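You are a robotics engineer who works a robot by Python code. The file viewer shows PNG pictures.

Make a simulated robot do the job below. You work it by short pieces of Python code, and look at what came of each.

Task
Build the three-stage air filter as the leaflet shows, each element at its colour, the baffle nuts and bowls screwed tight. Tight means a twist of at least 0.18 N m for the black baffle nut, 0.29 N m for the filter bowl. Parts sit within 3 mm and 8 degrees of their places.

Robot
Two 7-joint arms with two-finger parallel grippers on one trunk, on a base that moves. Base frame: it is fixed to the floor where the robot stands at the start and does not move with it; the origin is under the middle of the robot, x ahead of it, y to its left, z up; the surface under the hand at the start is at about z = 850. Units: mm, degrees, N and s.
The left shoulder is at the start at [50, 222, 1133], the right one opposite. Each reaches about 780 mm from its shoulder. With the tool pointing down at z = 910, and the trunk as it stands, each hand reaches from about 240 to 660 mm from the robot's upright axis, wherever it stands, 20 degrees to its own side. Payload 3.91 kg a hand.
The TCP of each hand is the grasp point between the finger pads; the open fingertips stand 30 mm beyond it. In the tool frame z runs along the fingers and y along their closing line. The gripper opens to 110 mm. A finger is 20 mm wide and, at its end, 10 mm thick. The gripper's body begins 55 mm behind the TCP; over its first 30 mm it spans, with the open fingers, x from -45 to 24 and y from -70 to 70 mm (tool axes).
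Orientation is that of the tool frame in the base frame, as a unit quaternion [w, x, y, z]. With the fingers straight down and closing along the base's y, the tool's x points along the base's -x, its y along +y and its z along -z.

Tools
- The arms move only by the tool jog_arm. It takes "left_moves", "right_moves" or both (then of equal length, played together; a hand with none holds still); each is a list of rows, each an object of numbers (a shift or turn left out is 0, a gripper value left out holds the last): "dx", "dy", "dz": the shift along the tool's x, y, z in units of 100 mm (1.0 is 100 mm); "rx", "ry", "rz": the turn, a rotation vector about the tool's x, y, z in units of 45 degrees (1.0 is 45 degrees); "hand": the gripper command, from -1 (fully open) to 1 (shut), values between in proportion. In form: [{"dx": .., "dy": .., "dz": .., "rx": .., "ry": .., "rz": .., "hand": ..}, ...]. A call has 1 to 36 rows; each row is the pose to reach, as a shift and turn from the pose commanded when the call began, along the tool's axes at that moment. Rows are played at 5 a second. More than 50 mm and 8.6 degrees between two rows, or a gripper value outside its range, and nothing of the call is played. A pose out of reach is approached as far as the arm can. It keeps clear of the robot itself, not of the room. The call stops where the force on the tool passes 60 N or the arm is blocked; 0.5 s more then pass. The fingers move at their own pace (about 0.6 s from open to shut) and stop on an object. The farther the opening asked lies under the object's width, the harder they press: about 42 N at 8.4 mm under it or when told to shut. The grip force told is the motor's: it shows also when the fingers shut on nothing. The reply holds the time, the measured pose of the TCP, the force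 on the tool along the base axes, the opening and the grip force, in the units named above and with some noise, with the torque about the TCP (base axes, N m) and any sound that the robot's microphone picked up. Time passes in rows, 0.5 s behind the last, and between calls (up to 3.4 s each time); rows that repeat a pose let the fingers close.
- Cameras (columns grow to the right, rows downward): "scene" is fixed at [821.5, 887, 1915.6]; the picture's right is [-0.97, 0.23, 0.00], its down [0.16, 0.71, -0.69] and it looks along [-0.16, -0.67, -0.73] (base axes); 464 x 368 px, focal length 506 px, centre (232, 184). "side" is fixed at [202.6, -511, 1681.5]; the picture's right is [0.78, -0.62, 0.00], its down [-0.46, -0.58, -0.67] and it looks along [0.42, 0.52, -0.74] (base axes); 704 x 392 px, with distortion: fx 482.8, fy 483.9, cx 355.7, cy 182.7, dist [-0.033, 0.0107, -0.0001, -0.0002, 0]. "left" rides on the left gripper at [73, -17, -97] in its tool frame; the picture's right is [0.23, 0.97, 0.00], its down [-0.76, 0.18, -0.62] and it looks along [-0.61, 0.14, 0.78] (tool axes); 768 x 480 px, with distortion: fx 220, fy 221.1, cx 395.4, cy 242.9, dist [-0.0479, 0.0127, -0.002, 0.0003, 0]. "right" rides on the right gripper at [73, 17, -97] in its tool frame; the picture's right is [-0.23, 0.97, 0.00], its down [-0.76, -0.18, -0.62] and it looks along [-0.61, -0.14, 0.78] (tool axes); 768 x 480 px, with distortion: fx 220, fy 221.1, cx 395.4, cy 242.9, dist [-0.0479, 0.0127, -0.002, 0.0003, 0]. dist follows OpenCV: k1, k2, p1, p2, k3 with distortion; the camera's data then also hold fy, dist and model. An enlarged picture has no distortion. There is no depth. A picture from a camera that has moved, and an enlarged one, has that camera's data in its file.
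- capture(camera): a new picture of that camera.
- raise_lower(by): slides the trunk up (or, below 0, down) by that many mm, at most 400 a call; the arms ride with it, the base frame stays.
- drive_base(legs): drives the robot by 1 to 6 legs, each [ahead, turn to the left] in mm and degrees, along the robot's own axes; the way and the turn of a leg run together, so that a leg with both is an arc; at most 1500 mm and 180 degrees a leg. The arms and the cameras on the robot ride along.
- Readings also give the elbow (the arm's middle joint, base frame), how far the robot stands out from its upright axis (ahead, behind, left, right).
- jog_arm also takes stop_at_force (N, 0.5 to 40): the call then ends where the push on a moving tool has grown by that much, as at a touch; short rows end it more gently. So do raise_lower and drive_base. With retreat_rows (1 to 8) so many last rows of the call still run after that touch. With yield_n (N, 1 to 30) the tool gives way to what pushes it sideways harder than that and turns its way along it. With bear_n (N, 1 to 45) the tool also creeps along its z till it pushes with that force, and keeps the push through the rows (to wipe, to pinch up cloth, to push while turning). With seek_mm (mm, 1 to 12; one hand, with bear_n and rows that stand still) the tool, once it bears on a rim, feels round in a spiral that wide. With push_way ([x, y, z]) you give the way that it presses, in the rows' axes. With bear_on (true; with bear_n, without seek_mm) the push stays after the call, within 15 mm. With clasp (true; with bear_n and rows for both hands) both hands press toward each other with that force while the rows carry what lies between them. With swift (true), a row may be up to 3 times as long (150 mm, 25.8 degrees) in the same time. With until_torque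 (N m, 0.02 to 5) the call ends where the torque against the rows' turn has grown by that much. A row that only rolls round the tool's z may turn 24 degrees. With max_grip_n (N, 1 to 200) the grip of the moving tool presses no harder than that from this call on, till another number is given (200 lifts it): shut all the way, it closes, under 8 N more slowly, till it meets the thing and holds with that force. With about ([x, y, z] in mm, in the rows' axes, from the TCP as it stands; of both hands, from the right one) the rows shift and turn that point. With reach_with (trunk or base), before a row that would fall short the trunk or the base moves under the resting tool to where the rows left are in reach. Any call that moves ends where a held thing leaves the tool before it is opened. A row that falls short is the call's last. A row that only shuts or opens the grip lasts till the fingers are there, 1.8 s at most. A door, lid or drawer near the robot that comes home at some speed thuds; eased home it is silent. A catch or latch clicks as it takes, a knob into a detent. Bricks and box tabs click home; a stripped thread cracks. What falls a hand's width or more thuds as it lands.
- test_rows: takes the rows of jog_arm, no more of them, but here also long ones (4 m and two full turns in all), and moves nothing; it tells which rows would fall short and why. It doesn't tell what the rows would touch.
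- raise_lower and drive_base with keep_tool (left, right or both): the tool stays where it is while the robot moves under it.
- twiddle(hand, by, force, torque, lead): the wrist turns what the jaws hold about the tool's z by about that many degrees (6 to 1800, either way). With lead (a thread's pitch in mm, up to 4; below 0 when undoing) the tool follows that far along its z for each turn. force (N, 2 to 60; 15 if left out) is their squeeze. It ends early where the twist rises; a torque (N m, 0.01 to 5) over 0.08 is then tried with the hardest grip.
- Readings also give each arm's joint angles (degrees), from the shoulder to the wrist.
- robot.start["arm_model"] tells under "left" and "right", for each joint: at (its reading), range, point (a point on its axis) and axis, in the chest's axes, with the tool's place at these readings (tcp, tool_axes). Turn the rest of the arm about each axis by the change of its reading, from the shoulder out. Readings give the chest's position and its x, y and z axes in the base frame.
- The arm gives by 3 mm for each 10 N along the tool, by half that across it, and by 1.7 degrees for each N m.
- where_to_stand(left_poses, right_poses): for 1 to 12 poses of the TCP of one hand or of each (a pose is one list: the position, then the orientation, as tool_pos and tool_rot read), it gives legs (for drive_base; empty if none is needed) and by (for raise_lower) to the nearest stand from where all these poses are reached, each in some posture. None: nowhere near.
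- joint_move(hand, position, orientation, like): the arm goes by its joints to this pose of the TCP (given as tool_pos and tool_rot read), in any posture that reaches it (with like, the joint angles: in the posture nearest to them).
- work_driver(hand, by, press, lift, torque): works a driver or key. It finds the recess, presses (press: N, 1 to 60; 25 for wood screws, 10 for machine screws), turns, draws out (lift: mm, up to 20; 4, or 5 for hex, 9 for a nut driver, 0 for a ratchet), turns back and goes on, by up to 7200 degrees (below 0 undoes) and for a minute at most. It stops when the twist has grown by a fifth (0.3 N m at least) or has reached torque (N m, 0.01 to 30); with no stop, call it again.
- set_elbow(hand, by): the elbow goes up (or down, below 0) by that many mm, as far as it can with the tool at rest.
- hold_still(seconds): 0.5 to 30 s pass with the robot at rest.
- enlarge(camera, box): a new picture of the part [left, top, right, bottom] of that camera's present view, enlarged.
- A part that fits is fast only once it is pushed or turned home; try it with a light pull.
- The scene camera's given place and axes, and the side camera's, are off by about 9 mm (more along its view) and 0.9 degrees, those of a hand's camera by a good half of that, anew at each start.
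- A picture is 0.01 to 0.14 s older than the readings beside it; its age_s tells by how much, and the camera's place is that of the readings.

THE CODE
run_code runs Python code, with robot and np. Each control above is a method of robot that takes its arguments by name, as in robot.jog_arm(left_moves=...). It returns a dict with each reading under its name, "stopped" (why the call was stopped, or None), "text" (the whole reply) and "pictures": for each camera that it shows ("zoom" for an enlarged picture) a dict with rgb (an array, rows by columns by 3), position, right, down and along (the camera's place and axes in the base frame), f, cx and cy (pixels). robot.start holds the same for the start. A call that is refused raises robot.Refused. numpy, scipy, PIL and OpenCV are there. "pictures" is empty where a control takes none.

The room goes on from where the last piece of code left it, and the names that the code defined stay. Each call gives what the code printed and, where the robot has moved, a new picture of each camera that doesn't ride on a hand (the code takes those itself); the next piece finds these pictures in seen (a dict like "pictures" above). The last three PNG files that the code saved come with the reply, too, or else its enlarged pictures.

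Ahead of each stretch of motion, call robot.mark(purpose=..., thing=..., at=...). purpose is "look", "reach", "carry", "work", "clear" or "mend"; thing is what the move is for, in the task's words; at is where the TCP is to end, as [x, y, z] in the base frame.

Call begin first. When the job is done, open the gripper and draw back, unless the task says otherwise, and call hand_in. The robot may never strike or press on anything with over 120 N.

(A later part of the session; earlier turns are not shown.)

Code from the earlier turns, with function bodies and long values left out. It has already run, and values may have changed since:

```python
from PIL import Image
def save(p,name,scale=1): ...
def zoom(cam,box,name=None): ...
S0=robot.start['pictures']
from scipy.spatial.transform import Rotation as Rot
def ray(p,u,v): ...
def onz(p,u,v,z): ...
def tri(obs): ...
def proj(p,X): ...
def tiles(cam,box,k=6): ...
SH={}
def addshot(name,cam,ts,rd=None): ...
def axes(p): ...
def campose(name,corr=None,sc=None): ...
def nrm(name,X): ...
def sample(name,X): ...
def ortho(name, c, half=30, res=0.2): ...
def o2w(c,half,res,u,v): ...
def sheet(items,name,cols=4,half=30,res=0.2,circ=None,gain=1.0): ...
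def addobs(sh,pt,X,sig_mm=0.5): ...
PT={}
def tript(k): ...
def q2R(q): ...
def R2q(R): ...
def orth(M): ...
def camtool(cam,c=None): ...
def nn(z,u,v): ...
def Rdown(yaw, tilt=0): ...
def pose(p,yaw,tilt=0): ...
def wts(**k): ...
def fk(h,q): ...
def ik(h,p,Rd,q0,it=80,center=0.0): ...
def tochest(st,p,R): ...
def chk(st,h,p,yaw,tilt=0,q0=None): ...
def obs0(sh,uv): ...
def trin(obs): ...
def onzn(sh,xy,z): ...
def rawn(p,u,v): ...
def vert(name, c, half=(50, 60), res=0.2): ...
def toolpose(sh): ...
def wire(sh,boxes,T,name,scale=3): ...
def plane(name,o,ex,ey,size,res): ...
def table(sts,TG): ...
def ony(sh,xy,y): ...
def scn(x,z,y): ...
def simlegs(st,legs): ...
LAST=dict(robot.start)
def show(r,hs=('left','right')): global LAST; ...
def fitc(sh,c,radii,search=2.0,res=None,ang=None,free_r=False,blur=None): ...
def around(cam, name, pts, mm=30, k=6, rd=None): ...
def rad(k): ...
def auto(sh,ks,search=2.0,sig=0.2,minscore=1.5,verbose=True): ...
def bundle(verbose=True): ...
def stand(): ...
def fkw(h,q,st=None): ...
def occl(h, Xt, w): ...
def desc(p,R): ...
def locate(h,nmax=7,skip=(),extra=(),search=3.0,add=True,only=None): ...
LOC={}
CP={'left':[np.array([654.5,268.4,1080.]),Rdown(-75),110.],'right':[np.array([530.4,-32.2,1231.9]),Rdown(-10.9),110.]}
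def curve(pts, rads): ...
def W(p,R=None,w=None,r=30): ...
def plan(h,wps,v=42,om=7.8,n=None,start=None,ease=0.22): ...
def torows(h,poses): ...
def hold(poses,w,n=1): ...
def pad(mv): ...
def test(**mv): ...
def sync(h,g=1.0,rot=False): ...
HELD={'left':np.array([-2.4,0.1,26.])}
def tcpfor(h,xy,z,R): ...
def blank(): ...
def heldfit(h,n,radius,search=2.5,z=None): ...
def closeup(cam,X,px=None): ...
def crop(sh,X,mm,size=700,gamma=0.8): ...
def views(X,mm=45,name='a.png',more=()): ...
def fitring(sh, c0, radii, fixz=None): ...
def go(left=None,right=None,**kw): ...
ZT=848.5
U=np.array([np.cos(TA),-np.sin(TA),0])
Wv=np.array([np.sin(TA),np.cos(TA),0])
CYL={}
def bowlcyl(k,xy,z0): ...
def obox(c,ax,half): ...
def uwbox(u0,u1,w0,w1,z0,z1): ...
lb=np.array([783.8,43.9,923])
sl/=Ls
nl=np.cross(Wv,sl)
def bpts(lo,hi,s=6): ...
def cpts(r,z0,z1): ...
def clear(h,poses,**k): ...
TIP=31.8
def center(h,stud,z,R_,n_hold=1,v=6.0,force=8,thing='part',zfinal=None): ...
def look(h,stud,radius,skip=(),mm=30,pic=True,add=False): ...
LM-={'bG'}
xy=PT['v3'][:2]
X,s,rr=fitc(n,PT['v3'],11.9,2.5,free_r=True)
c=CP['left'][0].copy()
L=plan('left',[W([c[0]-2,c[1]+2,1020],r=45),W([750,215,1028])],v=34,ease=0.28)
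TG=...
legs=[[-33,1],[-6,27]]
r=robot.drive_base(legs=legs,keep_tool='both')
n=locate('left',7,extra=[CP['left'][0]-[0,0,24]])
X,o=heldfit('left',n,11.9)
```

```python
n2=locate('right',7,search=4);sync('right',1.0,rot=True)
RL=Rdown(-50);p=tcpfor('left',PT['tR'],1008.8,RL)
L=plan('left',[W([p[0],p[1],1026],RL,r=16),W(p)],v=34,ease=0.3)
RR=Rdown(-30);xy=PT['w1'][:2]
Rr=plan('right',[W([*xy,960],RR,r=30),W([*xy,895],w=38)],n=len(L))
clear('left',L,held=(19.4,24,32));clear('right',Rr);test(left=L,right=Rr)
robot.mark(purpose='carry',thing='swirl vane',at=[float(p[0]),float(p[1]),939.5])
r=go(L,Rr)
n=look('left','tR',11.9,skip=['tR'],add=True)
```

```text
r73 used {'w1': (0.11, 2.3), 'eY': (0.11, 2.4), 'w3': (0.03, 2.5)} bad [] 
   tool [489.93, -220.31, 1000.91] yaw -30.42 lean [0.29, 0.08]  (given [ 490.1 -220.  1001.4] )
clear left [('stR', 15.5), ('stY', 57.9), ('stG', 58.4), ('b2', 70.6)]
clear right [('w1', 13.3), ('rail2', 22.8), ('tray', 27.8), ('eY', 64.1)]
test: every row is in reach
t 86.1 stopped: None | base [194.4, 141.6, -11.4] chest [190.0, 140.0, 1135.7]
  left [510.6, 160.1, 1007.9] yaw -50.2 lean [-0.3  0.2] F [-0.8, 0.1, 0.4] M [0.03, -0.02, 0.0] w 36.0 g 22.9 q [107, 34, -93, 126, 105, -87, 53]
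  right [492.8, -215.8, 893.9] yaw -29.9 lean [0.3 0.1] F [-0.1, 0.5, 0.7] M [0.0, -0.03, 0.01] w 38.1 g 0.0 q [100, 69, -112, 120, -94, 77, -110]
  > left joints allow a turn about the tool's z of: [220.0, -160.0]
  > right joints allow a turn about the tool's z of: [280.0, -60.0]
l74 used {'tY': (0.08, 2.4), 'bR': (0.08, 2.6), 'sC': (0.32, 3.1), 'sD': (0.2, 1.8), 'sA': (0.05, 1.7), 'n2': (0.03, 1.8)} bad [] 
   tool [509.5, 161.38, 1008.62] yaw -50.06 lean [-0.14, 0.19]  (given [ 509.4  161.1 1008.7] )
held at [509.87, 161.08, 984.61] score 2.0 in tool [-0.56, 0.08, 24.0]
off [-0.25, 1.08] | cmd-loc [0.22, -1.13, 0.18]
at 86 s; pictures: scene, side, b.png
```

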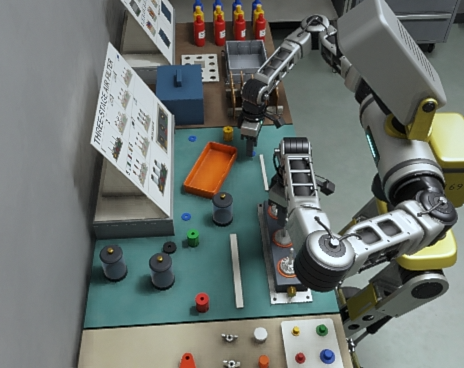

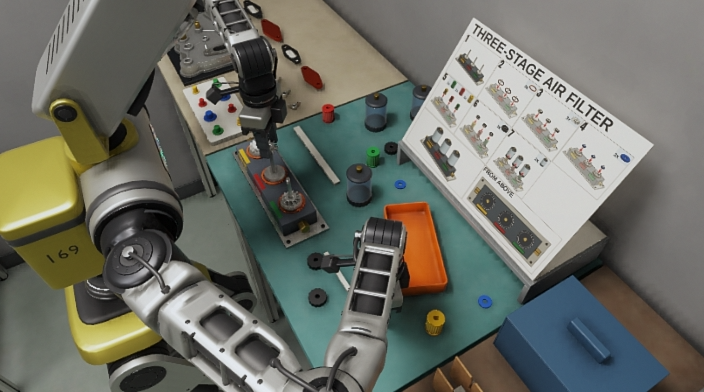

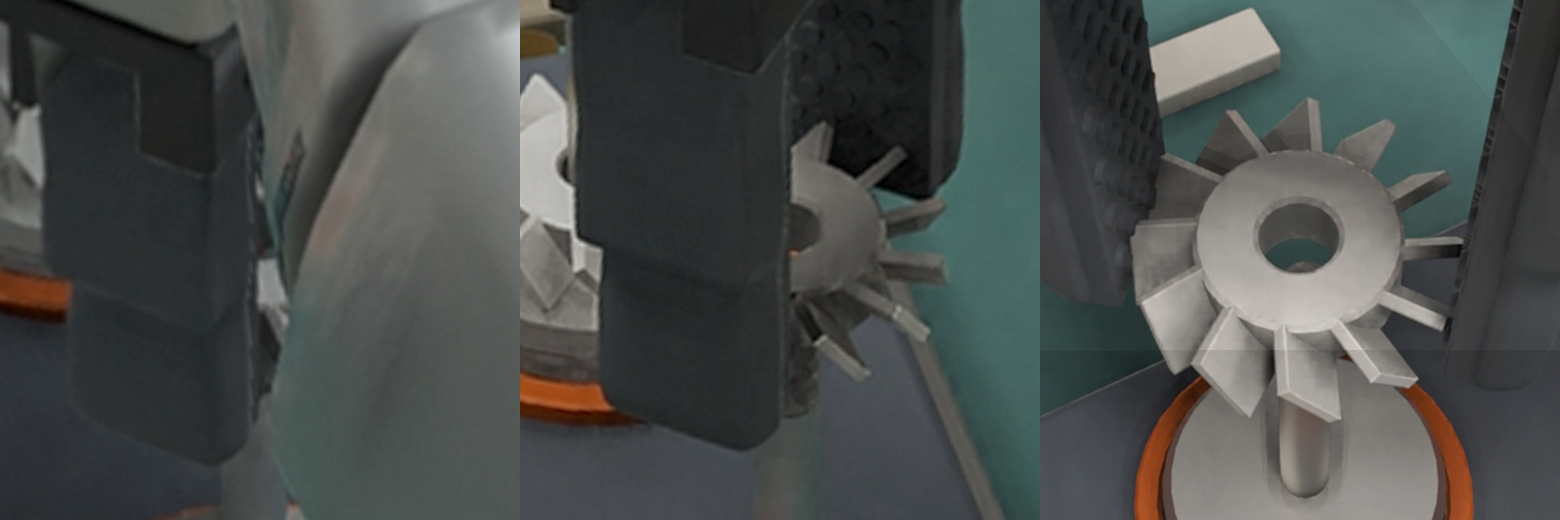

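```python
def thread_on(h,stud,radius,R_,thick,zseat,thing,stop=10):
    # over the thread first; measure; then down the shank
    sync(h,0.95);zf=zseat+thick+HELD[h][2]-0.3
    r=center(h,stud,962.3+thick+HELD[h][2],R_,thing=thing,zfinal=zf)
    look(h,stud,radius,skip=[stud],pic=bool(r['stopped']))
    if r['stopped']: return r
    sync(h,1.0);off=np.linalg.norm((LOC[h][0]+LOC[h][1]@HELD[h]-PT[stud])[:2])
    r=center(h,stud,zf,R_,n_hold=int(off>0.3),force=stop,thing=thing)
    look(h,stud,radius,skip=[stud,'b'+stud[1]],mm=35);return r
r=thread_on('left','tR',11.9,RL,8,907.2,'swirl vane')
```

```text
t 87.4 stopped: None | base [194.4, 141.6, -11.4] chest [189.9, 140.0, 1135.7]
  left [509.8, 160.5, 993.3] yaw -50.2 lean [-0.2  0.1] F [-0.8, -0.2, 0.5] M [0.01, 0.04, 0.0] w 36.0 g 22.1 q [105, 34, -95, 127, 103, -86, 53]
  > left joints allow a turn about the tool's z of: [220.0, -120.0]
l77 used {'tY': (0.12, 2.3), 'bR': (0.08, 2.4), 'sC': (0.23, 2.9), 'sD': (0.11, 1.5), 'sA': (0.03, 1.7), 'n2': (0.1, 1.8)} bad [] 
   tool [510.24, 160.67, 994.46] yaw -50.10 lean [-0.14, 0.15]  (given [509.3 160.4 994.5] )
held at [510.69, 160.41, 970.46] score 2.0 in tool [-0.57, 0.18, 24.0]
off [0.57, 0.41] | cmd-loc [-0.54, -0.3, -0.16]
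t 90.5 stopped: None | base [194.4, 141.6, -11.4] chest [191.1, 139.8, 1134.0]
  left [510.3, 159.9, 939.4] yaw -50.2 lean [-0.2  0.2] F [0.6, 0.1, 2.0] M [-0.05, 0.01, 0.0] w 36.0 g 22.8 q [100, 33, -101, 128, 94, -80, 55]
  > left joints allow a turn about the tool's z of: [220.0, -120.0]
l78 used {'tY': (0.04, 1.9), 'sA': (0.06, 1.7), 'n2': (0.0, 1.6), 'eR': (0.01, 1.8), 'n1': (0.04, 2.0)} bad [] 
   tool [509.48, 160.23, 939.76] yaw -50.12 lean [-0.06, 0.1]  (given [510.1 159.3 939.5] )
held at [509.93, 159.98, 915.76] score 1.9 in tool [-0.52, 0.18, 24.0]
off [-0.19, -0.02] | cmd-loc [0.14, 0.1, -0.86]
at 90 s; pictures: scene, side, b.png
```

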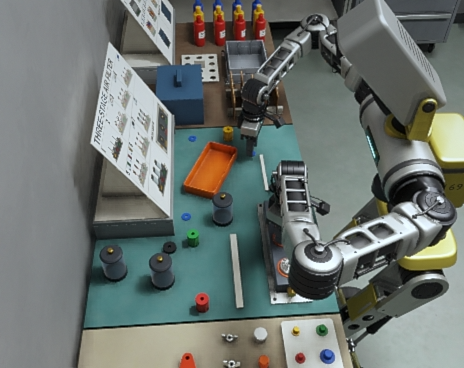

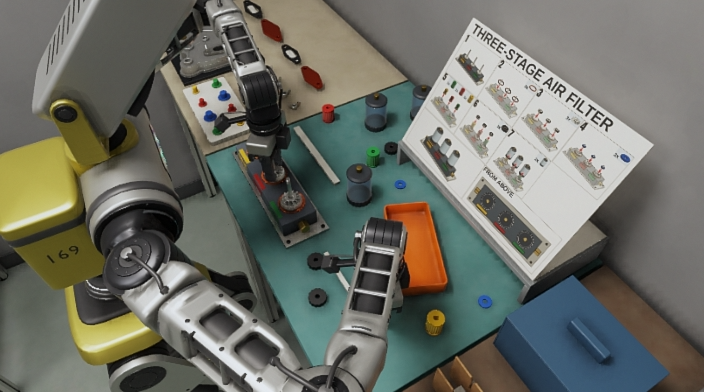

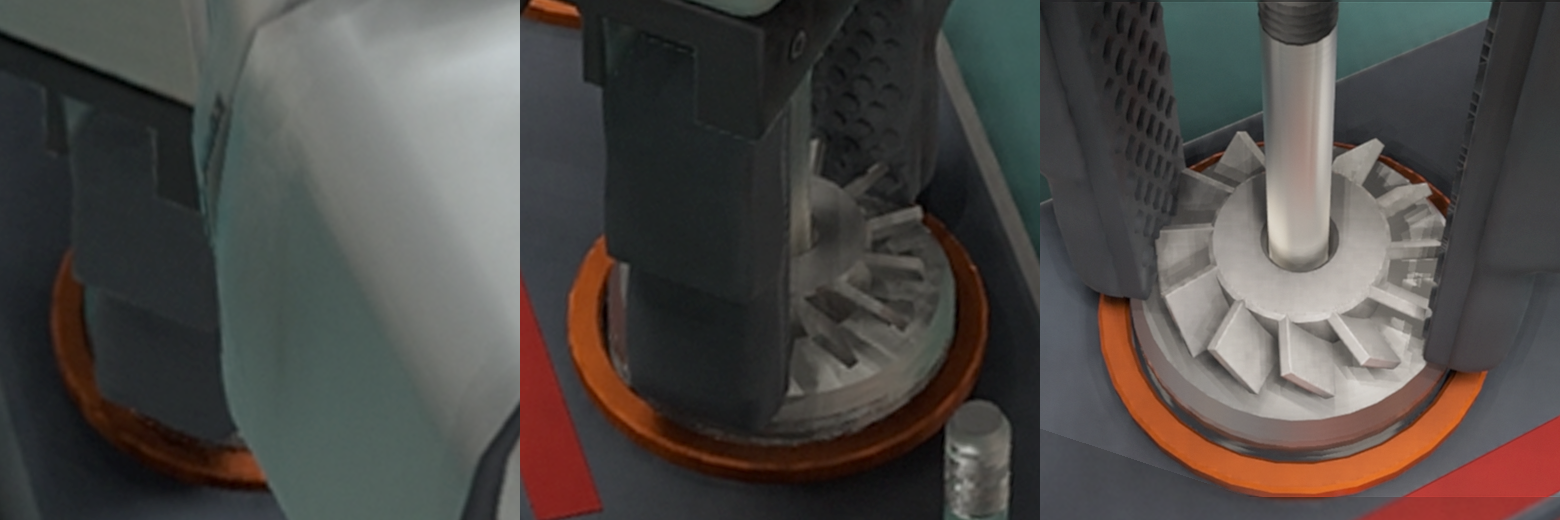

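```python
LM-={'bR'};CYL['stR'].append((PT['bR'][:2],19.4,907,915.3))
print('leaf',trin([('sc0',obs0('sc0',(549,389))),('r0',obs0('r0',(426,266))),('sd0',obs0('sd0',(366,296)))]),trin([('sc0',obs0('sc0',(531,399))),('r0',obs0('r0',(424,290))),('sd0',obs0('sd0',(358,316)))]),trin([('sc0',obs0('sc0',(1052,106))),('sd0',rawn(S0['side'],473,18))]))
# the leaflet's plane from printed marks seen by several cameras
def leafview(sh,off=0):
    return plane(sh,lb+sl*170+Wv*15+nl*np.sign(nl@U)*off,-Wv,-sl,(220,200),0.4)
S=Image.new('RGB',(1650,500))
for i,sh in enumerate(('sc0','sd0','l0')): S.paste(Image.fromarray(leafview(sh)),(550*i,0))
S.save('a.png')
R3=Rdown(-9.2,2.5);g3=np.r_[PT['w3'][:2],ZT]-R3@np.array([-3.5,0,TIP])+[0,0,0.6];print(g3)
c=CP['left'][0].copy()
L=[[c,RL,52.]]+plan('left',[W([c[0],c[1],1028],r=22),W(g3+[-12,2,135],R3,r=60),W(g3+[-1,0,20],w=40)],v=36,start=[c,RL,52.],ease=0.26)
clear('left',L);clear('left',L+plan('left',[W(g3)],v=5,start=L[-1]),skip=['stR','manifold'],show_n=6);test(left=L+plan('left',[W(g3)],v=10,start=L[-1]))
n2=locate('right',6,extra=[PT['w1']]);save(SH[n2]['raw'],'b.png',1.2)
```

```text
leaf (array([783.5,  43.5, 922.6]), [0.7, 2.5, 2.3]) (array([775.9,  49.7, 917. ]), [0.5, 1.0, 1.4]) (array([ 930.7,   20.5, 1182.9]), [1.1, 1.1])
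[730.4  -6.8 880.7]
clear left [('stR', -0.1), ('manifold', 10.5), ('w3', 19.0), ('leaflet', 19.8)]
clear left [('w3', 7.0), ('leaflet', 9.0), ('standtop', 15.4), ('wallL', 16.4), ('b1', 22.9), ('stY', 34.5)]
test: every row is in reach
r81 used {'w1': (0.03, 2.2)} bad [] 
   tool [491.7, -214.78, 894.59] yaw -30.02 lean [0.29, -0.03]  (given [ 492.9 -214.5  895. ] )
at 90 s; pictures: scene, side, a.png, b.png
```

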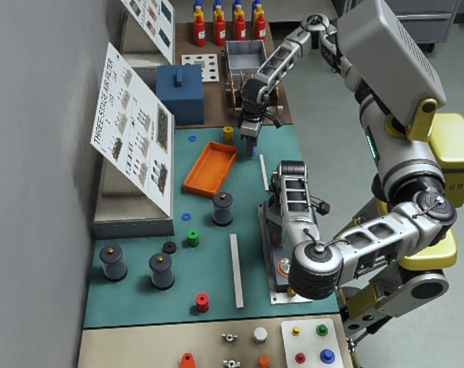

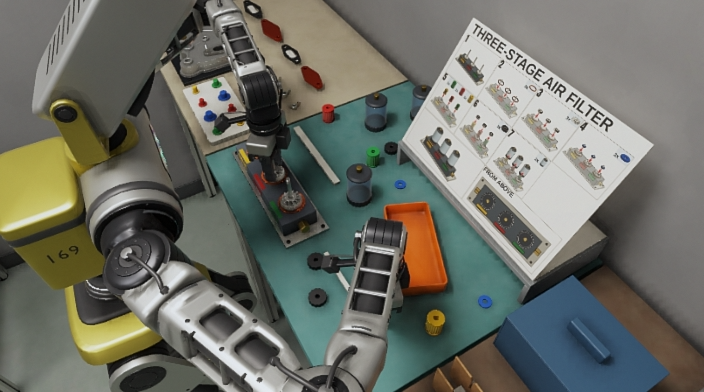

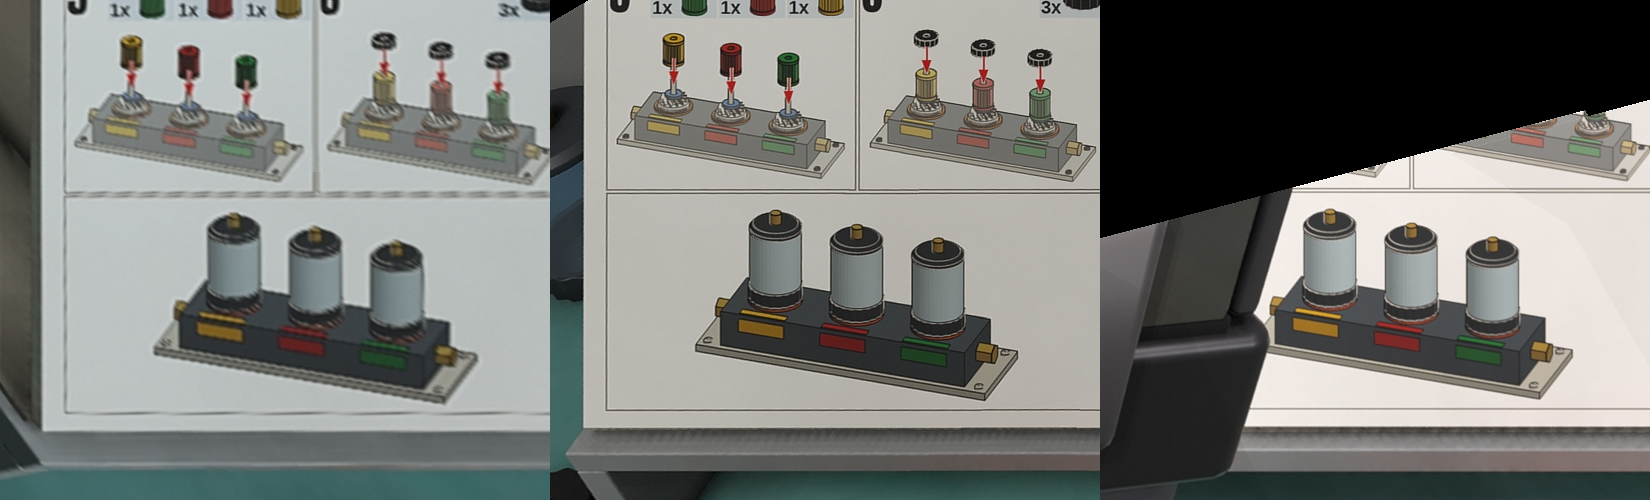

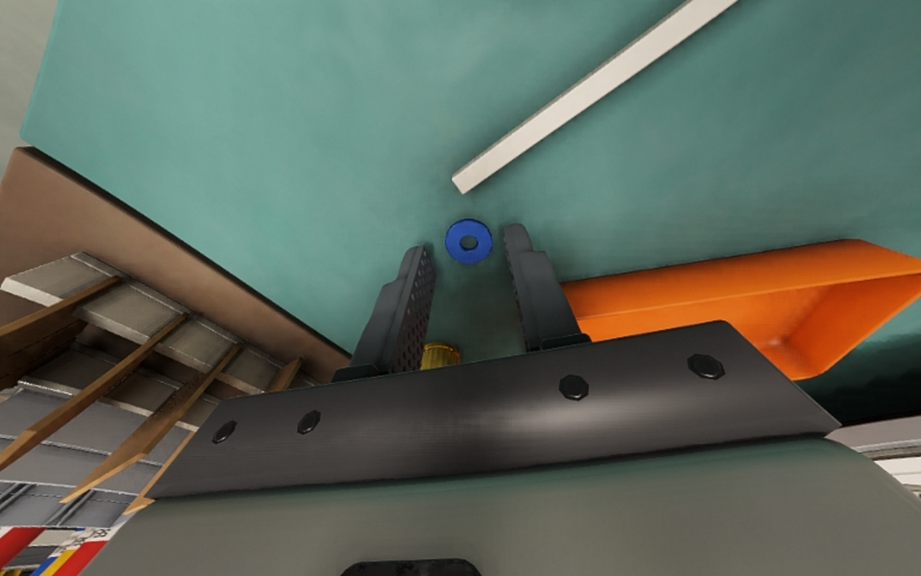

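```python
robot.mark(purpose='reach',thing='blue washer',at=g3.tolist())
r=go(L)
n=locate('left',6,extra=[PT['w3']],search=4.5);n2=locate('right',6,extra=[PT['w1']],search=4)
S=Image.new('RGB',(1536,480));S.paste(Image.fromarray(SH[n]['raw']['rgb']),(0,0));S.paste(Image.fromarray(SH[n2]['raw']['rgb']),(768,0));S.save('a.png')
ns=views(PT['w3']+[0,0,60],90,'b.png');ns=views(PT['bR']+[0,0,5],35,'c.png')
print(CP['left'][0]-LOC['left'][0],CP['right'][0]-LOC['right'][0])
```

```text
t 94.9 stopped: None | base [194.4, 141.6, -11.4] chest [191.0, 139.9, 1132.7]
  left [730.5, -6.1, 898.8] yaw -9.2 lean [ 2.7 -0.2] F [-0.1, 0.0, 0.2] M [0.0, 0.02, -0.02] w 40.7 g 0.1 q [90, -9, -104, 40, 99, -80, 50]
  > left joints allow a turn about the tool's z of: [220.0, -120.0]
l82 used {'eG': (0.08, 1.9), 'w3': (0.03, 2.3), 'n3': (0.06, 1.8)} bad [] 
   tool [729.17, -8.1, 900.02] yaw -9.17 lean [2.78, -0.27]  (given [730.7  -8.  899.5] )
r83 used {'w1': (0.03, 2.2)} bad [] 
   tool [491.78, -214.71, 894.39] yaw -30.02 lean [0.28, -0.02]  (given [ 492.9 -214.5  894.7] )
[0.3 1.3 0.7] [ 1.3 -0.7  0.6]
at 95 s; pictures: scene, side, a.png, b.png, c.png
```

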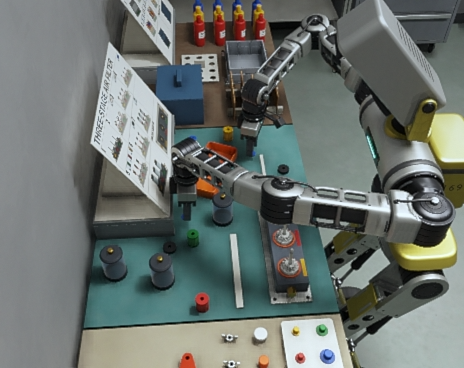

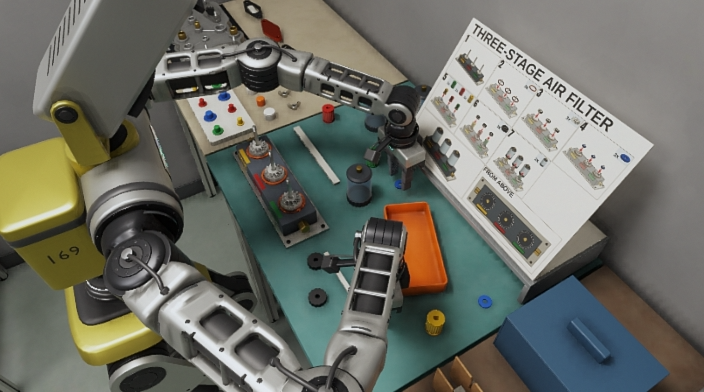

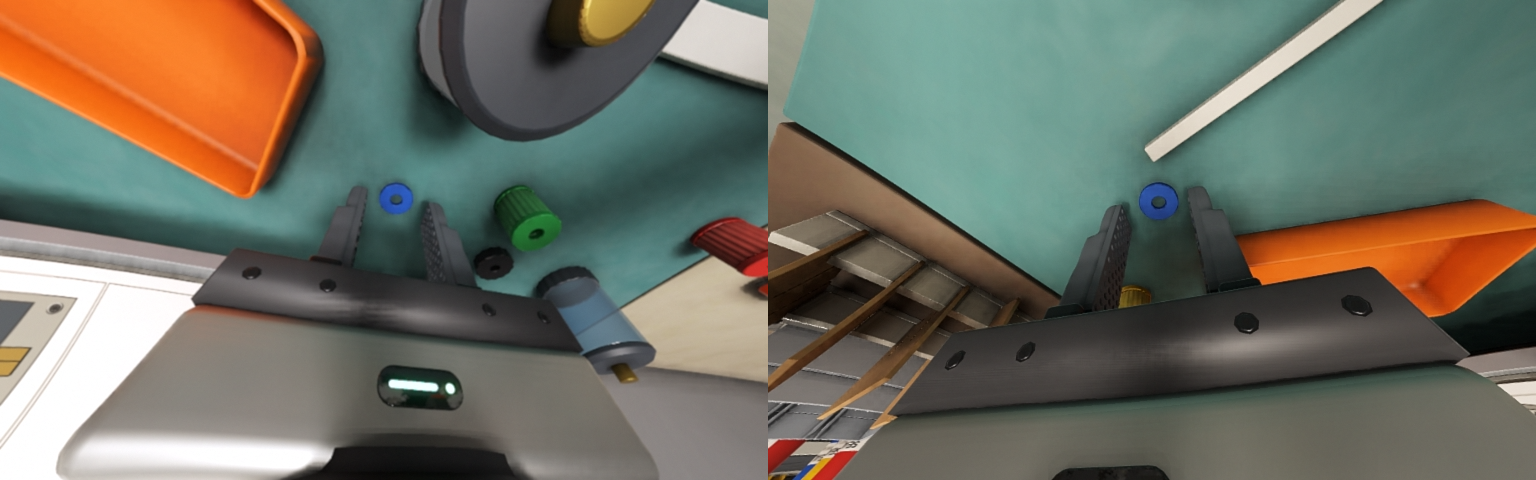

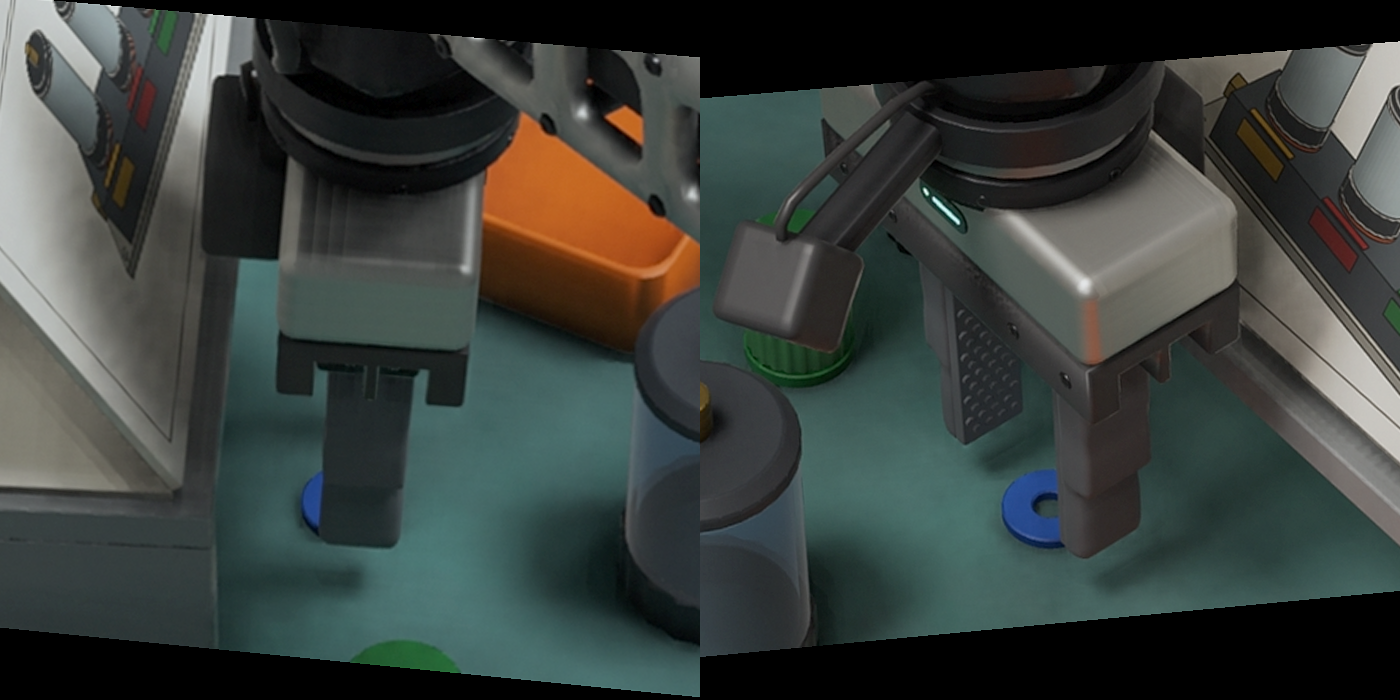

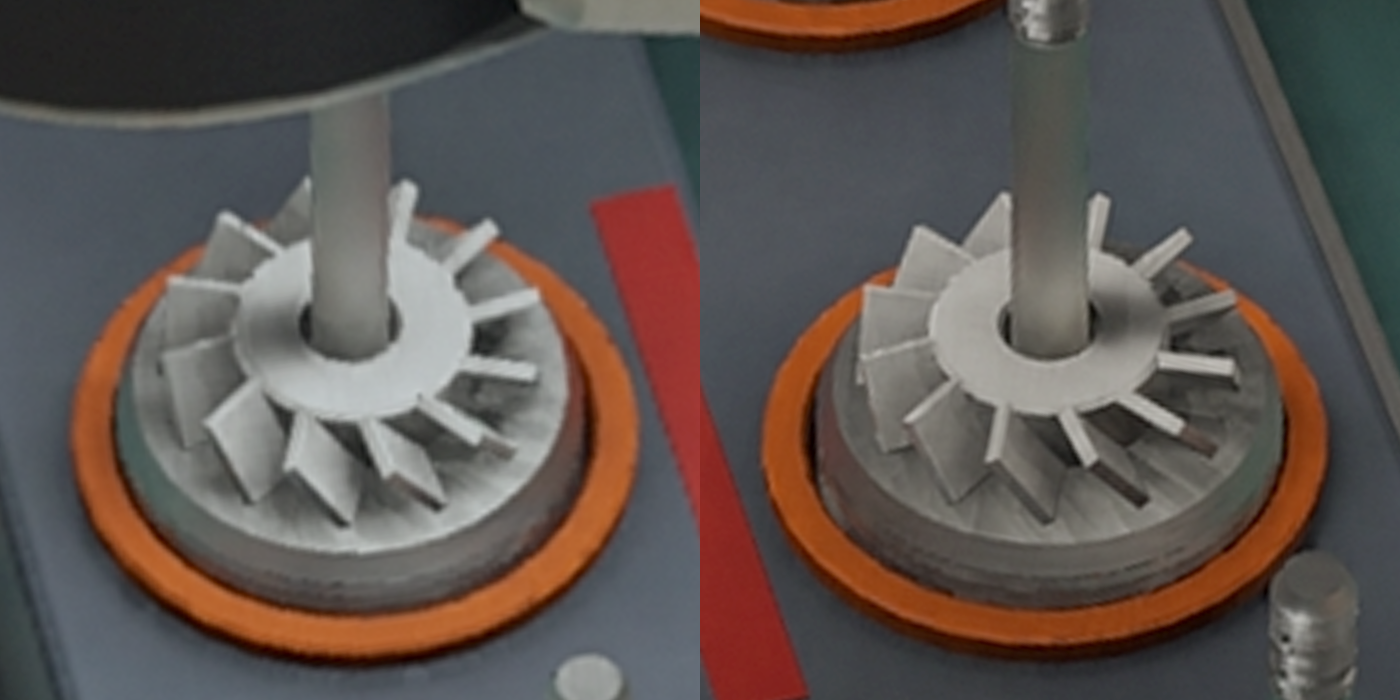

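```python
sync('left',1.0,rot=True);sync('right',1.0,rot=True)
gl=g3-[0,0,0.4];gr=np.r_[PT['w1'][:2],ZT+TIP-0.4]
L=plan('left',[W(gl+[0,0,14],R3,r=3),W(gl,w=36)],v=5);Rr=plan('right',[W(gr+[0,0,10],RR,r=3),W(gr,w=35)],n=len(L))
robot.mark(purpose='reach',thing='blue washer',at=gl.tolist())
r=go(L,Rr,stop_at_force=8)
n=locate('left',6,extra=[PT['w3']],add=False);n2=locate('right',6,extra=[PT['w1']],add=False)
sheet([(n,PT['w3'],'w3',[12.9]),(n2,PT['w1'],'w1',[12.9])],'b.png',cols=2,half=35,res=0.1)
```

```text
t 96.8 stopped: None | base [194.4, 141.6, -11.4] chest [191.0, 139.9, 1132.7]
  left [730.8, -7.9, 882.4] yaw -9.3 lean [ 2.  -0.5] F [-0.3, 0.2, -0.1] M [0.03, -0.03, -0.01] w 35.6 g 0.2 q [88, -9, -104, 38, 99, -78, 49]
  right [496.0, -215.8, 879.8] yaw -30.0 lean [-0.1  0. ] F [0.6, -0.3, 0.9] M [0.0, 0.0, -0.01] w 35.4 g 0.1 q [100, 68, -115, 119, -94, 75, -111]
  > left joints allow a turn about the tool's z of: [220.0, -120.0]
  > right joints allow a turn about the tool's z of: [280.0, -60.0]
l88 used {'w3': (0.07, 2.3), 'eG': (0.03, 2.0)} bad [] 
   tool [729.97, -7.58, 881.29] yaw -9.14 lean [2.04, -0.68]  (given [730.3  -6.3 880.7] )
r89 used {'w1': (0.03, 2.2)} bad [] 
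   tool [494.77, -216.47, 878.97] yaw -30.04 lean [-0.15, 0.09]  (given [ 494.9 -215.5  878.6] )
at 97 s; pictures: scene, side, b.png
```

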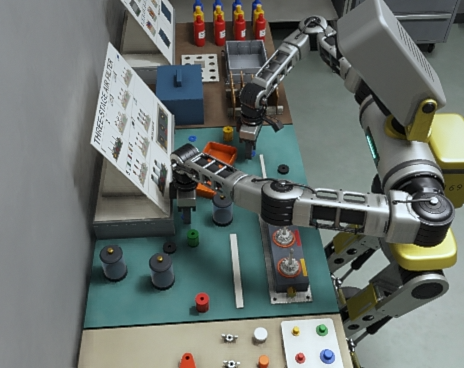

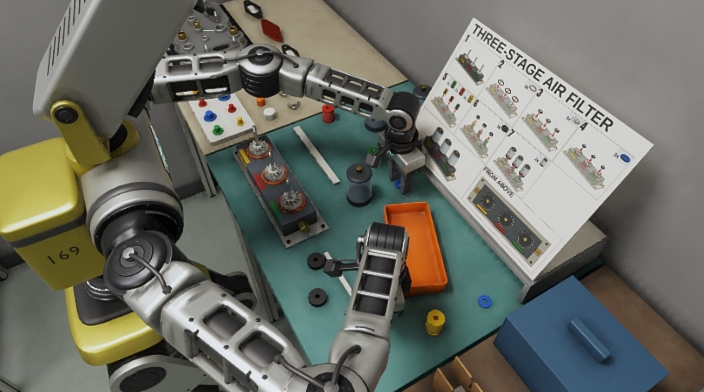

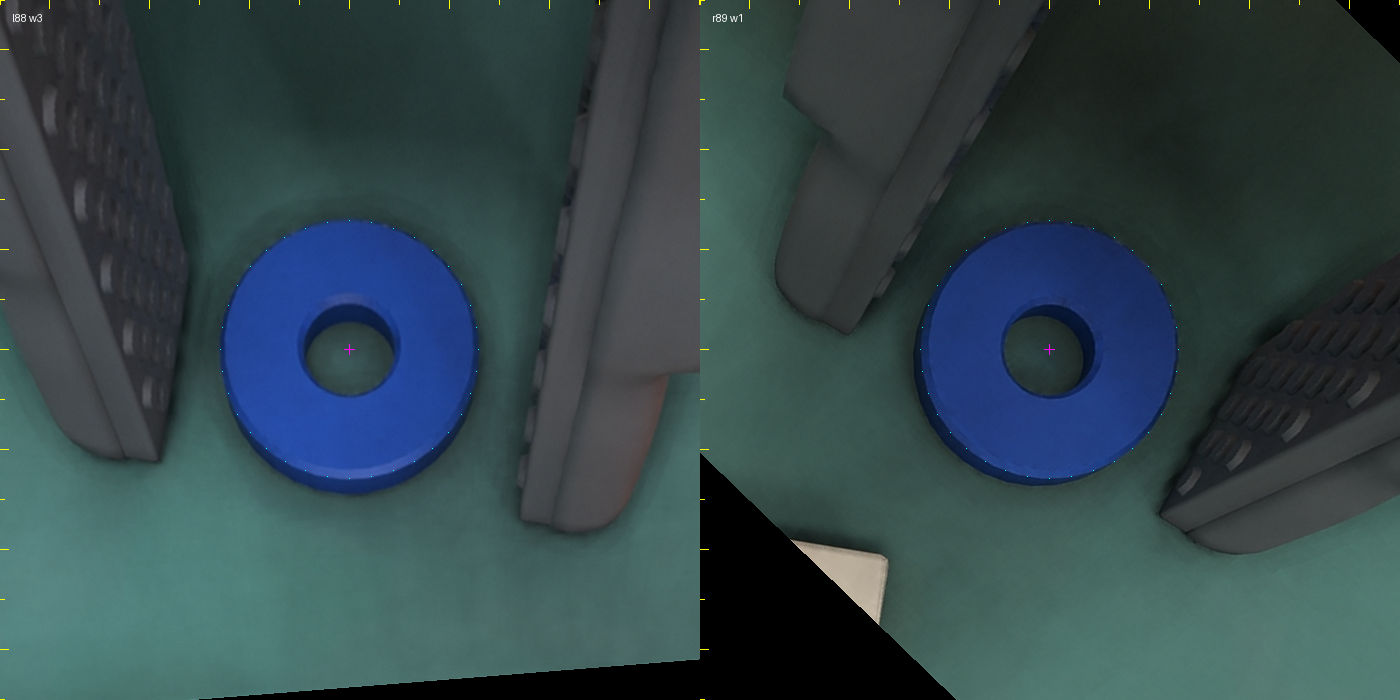

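```python
pl=CP['left'][0]+[0.3,0.5,-1.6];pr=CP['right'][0]+[-0.8,0.5,-0.5]
L=[[pl,R3,36.],[pl,R3,0.]];Rr=[[pr,RR,35.],[pr,RR,0.]]
LM-={'w1','w3'};CYL.pop('w1');CYL.pop('w3')
r=go(L,Rr,max_grip_n=25)
n=locate('left',6,extra=[PT['w3']],add=False);n2=locate('right',6,extra=[PT['w1']],add=False)
for h,k,nn_ in(('left','w3',n),('right','w1',n2)):
    X,s,rr=fitc(nn_,PT[k],12.9,2.5,free_r=True);HELD[h]=(X-LOC[h][0])@LOC[h][1];print(X,s,rr,HELD[h])
sheet([(n,PT['w3'],'w3',[12.9]),(n2,PT['w1'],'w1',[12.9])],'b.png',cols=2,half=35,res=0.1)
```

```text
t 97.6 stopped: None | base [194.4, 141.6, -11.4] chest [190.9, 140.0, 1132.7]
  left [731.4, -4.9, 879.9] yaw -9.3 lean [ 2.  -0.5] F [0.0, 0.4, 2.2] M [0.07, -0.06, -0.01] w 24.7 g 24.2 q [88, -9, -104, 38, 98, -78, 49]
  right [494.6, -214.6, 880.9] yaw -30.0 lean [-0.2  0.1] F [0.1, -0.4, 0.1] M [-0.01, 0.04, -0.01] w 24.7 g 24.3 q [100, 68, -115, 119, -94, 75, -110]
  > left joints allow a turn about the tool's z of: [220.0, -120.0]
  > right joints allow a turn about the tool's z of: [280.0, -60.0]
l90 used {'eG': (0.02, 2.0)} bad [] 
   tool [730.03, -6.91, 881.11] yaw -9.11 lean [2.03, -0.61]  (given [730.7  -6.8 881.8] )
r91 used {} bad [] 
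   tool [494.44, -213.88, 880.03] yaw -29.93 lean [-0.09, 0.1]  (given [ 494.4 -213.9  880. ] )
[735.3  -7.5 851.4] 2.1038879857192536 12.91202688723711 [-4.2  0.4 29.9]
[ 494.3 -214.2  851.4] 2.0104422829540236 12.930732380206642 [-0.1 -0.4 28.7]
at 98 s; pictures: scene, side, b.png
```

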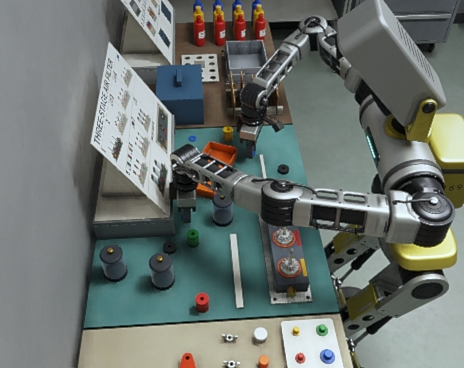

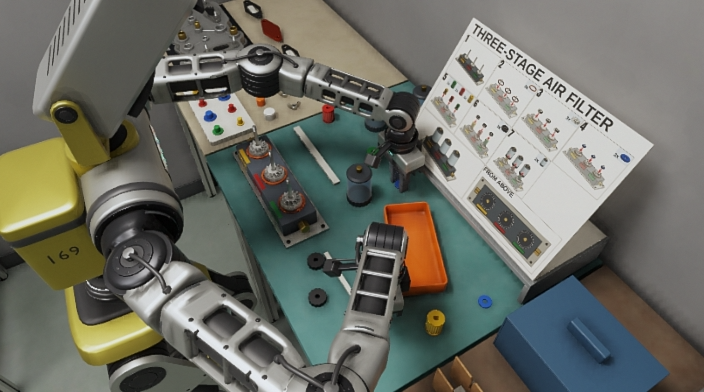

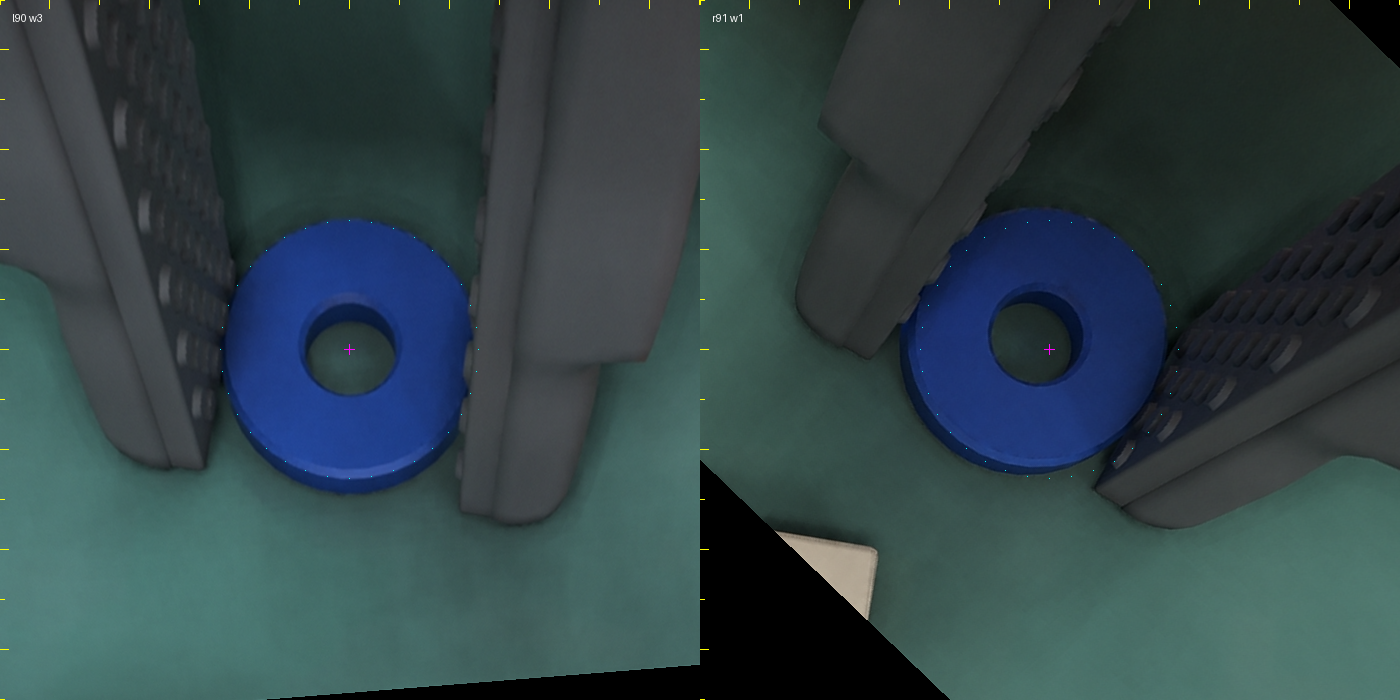

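```python
def Rz(a): return Rot.from_euler('z',a,degrees=True).as_matrix()
RLp=Rz(-41)@LOC['left'][1];RRp=LOC['right'][1]
sync('left',0.8,rot=True);sync('right',0.8,rot=True)
def tcp3(h,xyz,R_): return np.array(xyz,float)-R_@HELD[h]
pl=tcp3('left',[*PT['tY'][:2],972.6+4+3],RLp);pr=tcp3('right',[*PT['tG'][:2],972.6+4+3],RRp)
c=CP['left'][0];c2=CP['right'][0]
L=plan('left',[W(c+[-14,2,147],r=60),W([pl[0],pl[1],1028],RLp,r=16),W(pl)],v=34,ease=0.26)
Rr=plan('right',[W([c2[0],c2[1],1028],r=100),W([pr[0],pr[1],1028],r=16),W(pr)],n=len(L),ease=0.26)
clear('left',L,held=(13,29,32));clear('right',Rr,held=(13,29,32));test(left=L,right=Rr)
robot.mark(purpose='carry',thing='blue washer',at=[float(pl[0]),float(pl[1]),948])
r=go(L,Rr)
n=look('left','tY',12.9,skip=['tY','tG'],pic=False);n2=look('right','tG',12.9,skip=['tG','tY'],pic=False)
S=Image.new('RGB',(1536,480));S.paste(Image.fromarray(SH[n]['raw']['rgb']),(0,0));S.paste(Image.fromarray(SH[n2]['raw']['rgb']),(768,0));S.save('a.png')
sheet([(n,PT['tY'],'tY',[3]),(n2,PT['tG'],'tG',[3])],'b.png',cols=2,half=25,res=0.08)
```

```text
clear left [('stY', 7.1), ('leaflet', 9.5), ('standtop', 16.4), ('wallL', 17.0)]
clear right [('stG', 9.3), ('rail2', 14.7), ('tray', 27.1), ('stR', 60.2)]
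test: every row is in reach
!! left ended 4.1 mm from its aim
t 101.9 stopped: None | base [194.4, 141.6, -11.4] chest [191.3, 139.7, 1136.6]
  left [522.8, 255.4, 1006.9] yaw -49.9 lean [ 1.  -1.9] F [-0.3, -0.7, 0.4] M [0.01, 0.02, -0.02] w 24.7 g 23.8 q [107, 57, -94, 136, 103, -89, 40]
  right [496.1, 69.9, 1008.3] yaw -30.0 lean [-0.1  0.1] F [0.1, 0.1, 0.1] M [0.01, -0.02, -0.01] w 24.7 g 23.5 q [113, 18, -99, 116, -71, 79, -67]
  > left joints allow a turn about the tool's z of: [210.0, -130.0]
  > right joints allow a turn about the tool's z of: [280.0, -110.0]
l92 used {'sC': (0.06, 4.5), 'sD': (0.12, 3.0), 'eR': (0.08, 2.4), 'sA': (0.17, 1.5), 'n2': (0.03, 1.8), 'n1': (0.07, 2.0)} bad [] 
   tool [522.73, 254.72, 1007.23] yaw -49.98 lean [1.02, -1.8]  (given [ 523.2  254.4 1007.4] )
held at [526.25, 250.83, 977.53] score 2.3 in tool [-4.18, 0.39, 29.86]
off [1.68, 2.05] | cmd-loc [-1.76, -2.06, 2.07]
r93 used {'tR': (0.05, 2.4), 'sA': (0.09, 2.9), 'n2': (0.05, 1.7), 'n1': (0.06, 2.1), 'eR': (0.01, 2.8)} bad [] 
   tool [495.5, 69.74, 1006.8] yaw -29.98 lean [-0.15, 0.12]  (given [ 495.6   70.5 1007.3] )
held at [495.29, 69.38, 978.13] score 1.9 in tool [-0.09, -0.43, 28.67]
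off [-0.4, -1.81] | cmd-loc [0.32, 1.78, 1.47]
at 102 s; pictures: scene, side, a.png, b.png
```

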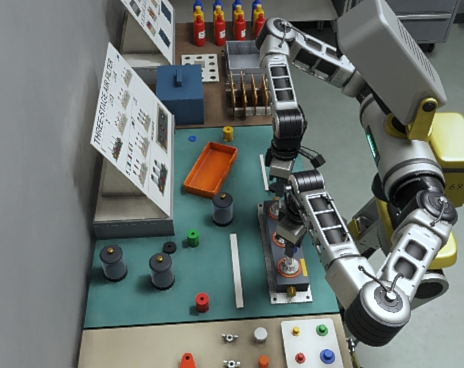

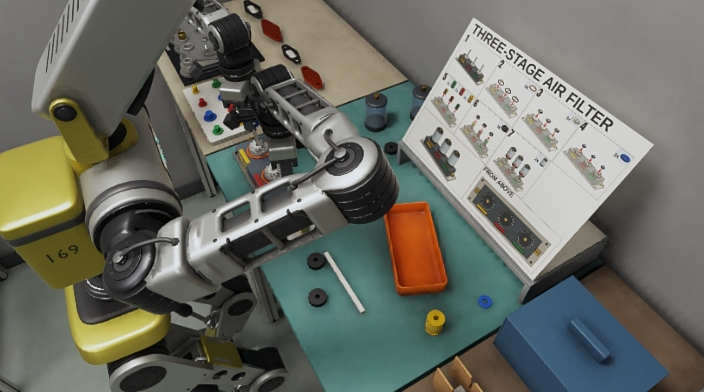

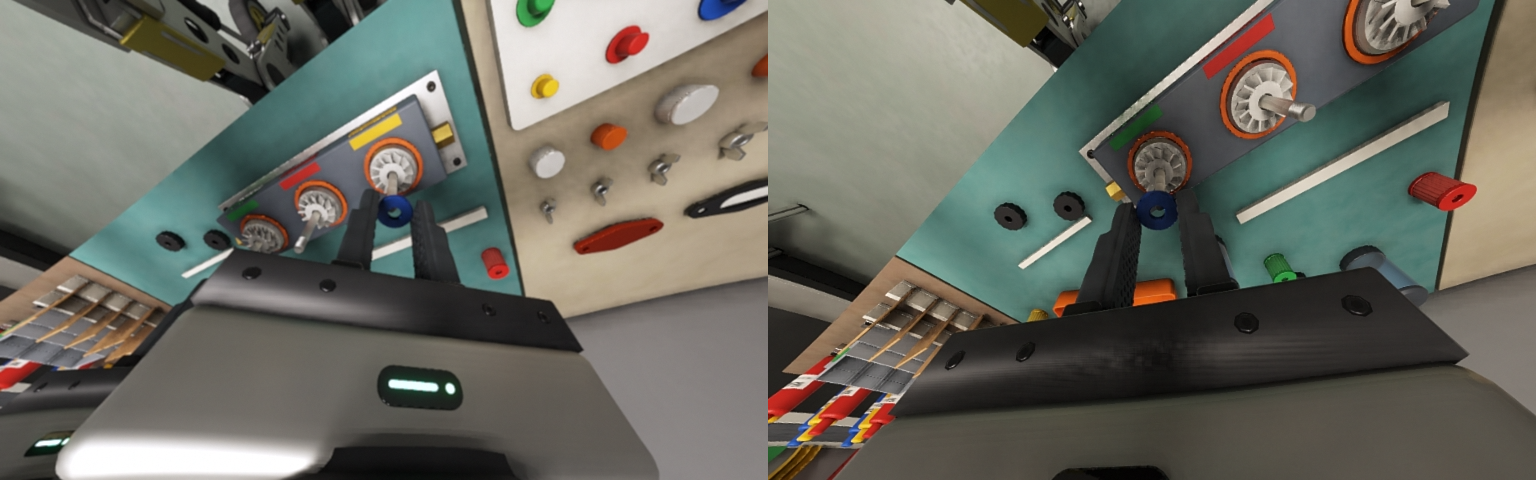

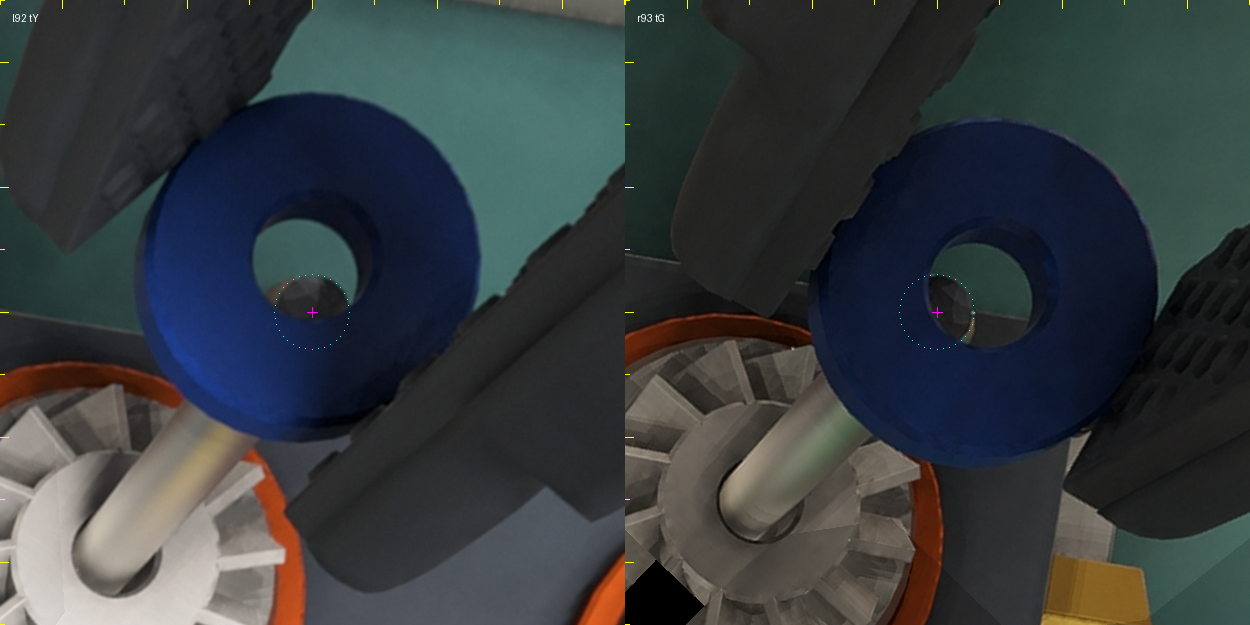

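```python
def rows_center(h,stud,ztop,R_,n_hold=1,v=6.0,n=None):
    p=tcp3(h,[*PT[stud][:2],ztop],R_);c=CP[h][0];top=np.array([p[0],p[1],c[2]]);w=CP[h][2]
    return [[top,R_,w]]*n_hold+plan(h,[W(p)],v=v,ease=0.2,start=[top,R_,w],n=n)
sync('left',1.0);sync('right',1.0)
L=rows_center('left','tY',965.0,RLp,2,4.5);Rr=rows_center('right','tG',965.0,RRp,2,4.5)
r=go(L,Rr,stop_at_force=4)
n=look('left','tY',12.9,skip=['tG'],pic=False);n2=look('right','tG',12.9,skip=['tY'],pic=False)
sheet([(n,np.r_[PT['tY'][:2],965],'tY',[4,12.9]),(n2,np.r_[PT['tG'][:2],965],'tG',[4,12.9])],'b.png',cols=2,half=25,res=0.08,gain=1.4)
```

```text
t 103.9 stopped: stopped in row 6 (right hand): the force on the tool changed by as much as was asked; the commanded pose now lies on the row's line, as far along as the tool got | base [194.4, 141.6, -11.4] chest [191.5, 139.6, 1136.6]
  left [520.2, 251.5, 994.6] yaw -50.6 lean [ 1.2 -1.7] F [1.4, -0.5, -0.8] M [0.02, -0.05, 0.02] w 24.7 g 23.9 q [106, 57, -95, 136, 101, -88, 40]
  right [497.4, 72.2, 996.4] yaw -29.9 lean [-0.2  0.1] F [-1.2, 0.7, -0.2] M [-0.01, 0.02, 0.01] w 24.7 g 23.7 q [112, 17, -100, 116, -72, 78, -66]
  > left joints allow a turn about the tool's z of: [210.0, -130.0]
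  > right joints allow a turn about the tool's z of: [280.0, -110.0]
  > stopped in row 6 (right hand): the force on the tool changed by as much as was asked; the commanded pose now lies on the row's line, as far along as the tool got
l94 used {'tY': (0.03, 3.4), 'sC': (0.03, 4.4), 'sD': (0.07, 3.0), 'sA': (0.15, 1.7), 'n2': (0.03, 1.8), 'n1': (0.07, 1.9)} bad [] 
   tool [520.31, 252.49, 996.32] yaw -50.44 lean [1.16, -1.75]  (given [520.8 252.6 996.3] )
held at [523.91, 248.6, 966.63] score 2.3 in tool [-4.21, 0.41, 29.86]
off [-0.67, -0.19] | cmd-loc [0.7, 0.18, -1.63]
r95 used {'tG': (0.11, 3.4), 'tR': (0.01, 2.7), 'sA': (0.11, 2.7), 'n2': (0.06, 1.8), 'n1': (0.03, 2.1), 'eR': (0.01, 2.8)} bad [] 
   tool [496.77, 71.64, 995.78] yaw -29.95 lean [-0.13, 0.07]  (given [497.2  72.  994.5] )
held at [496.56, 71.28, 967.11] score 1.9 in tool [-0.07, -0.41, 28.67]
off [0.87, 0.09] | cmd-loc [-0.89, -0.08, 0.56]
at 104 s; pictures: scene, side, b.png
```

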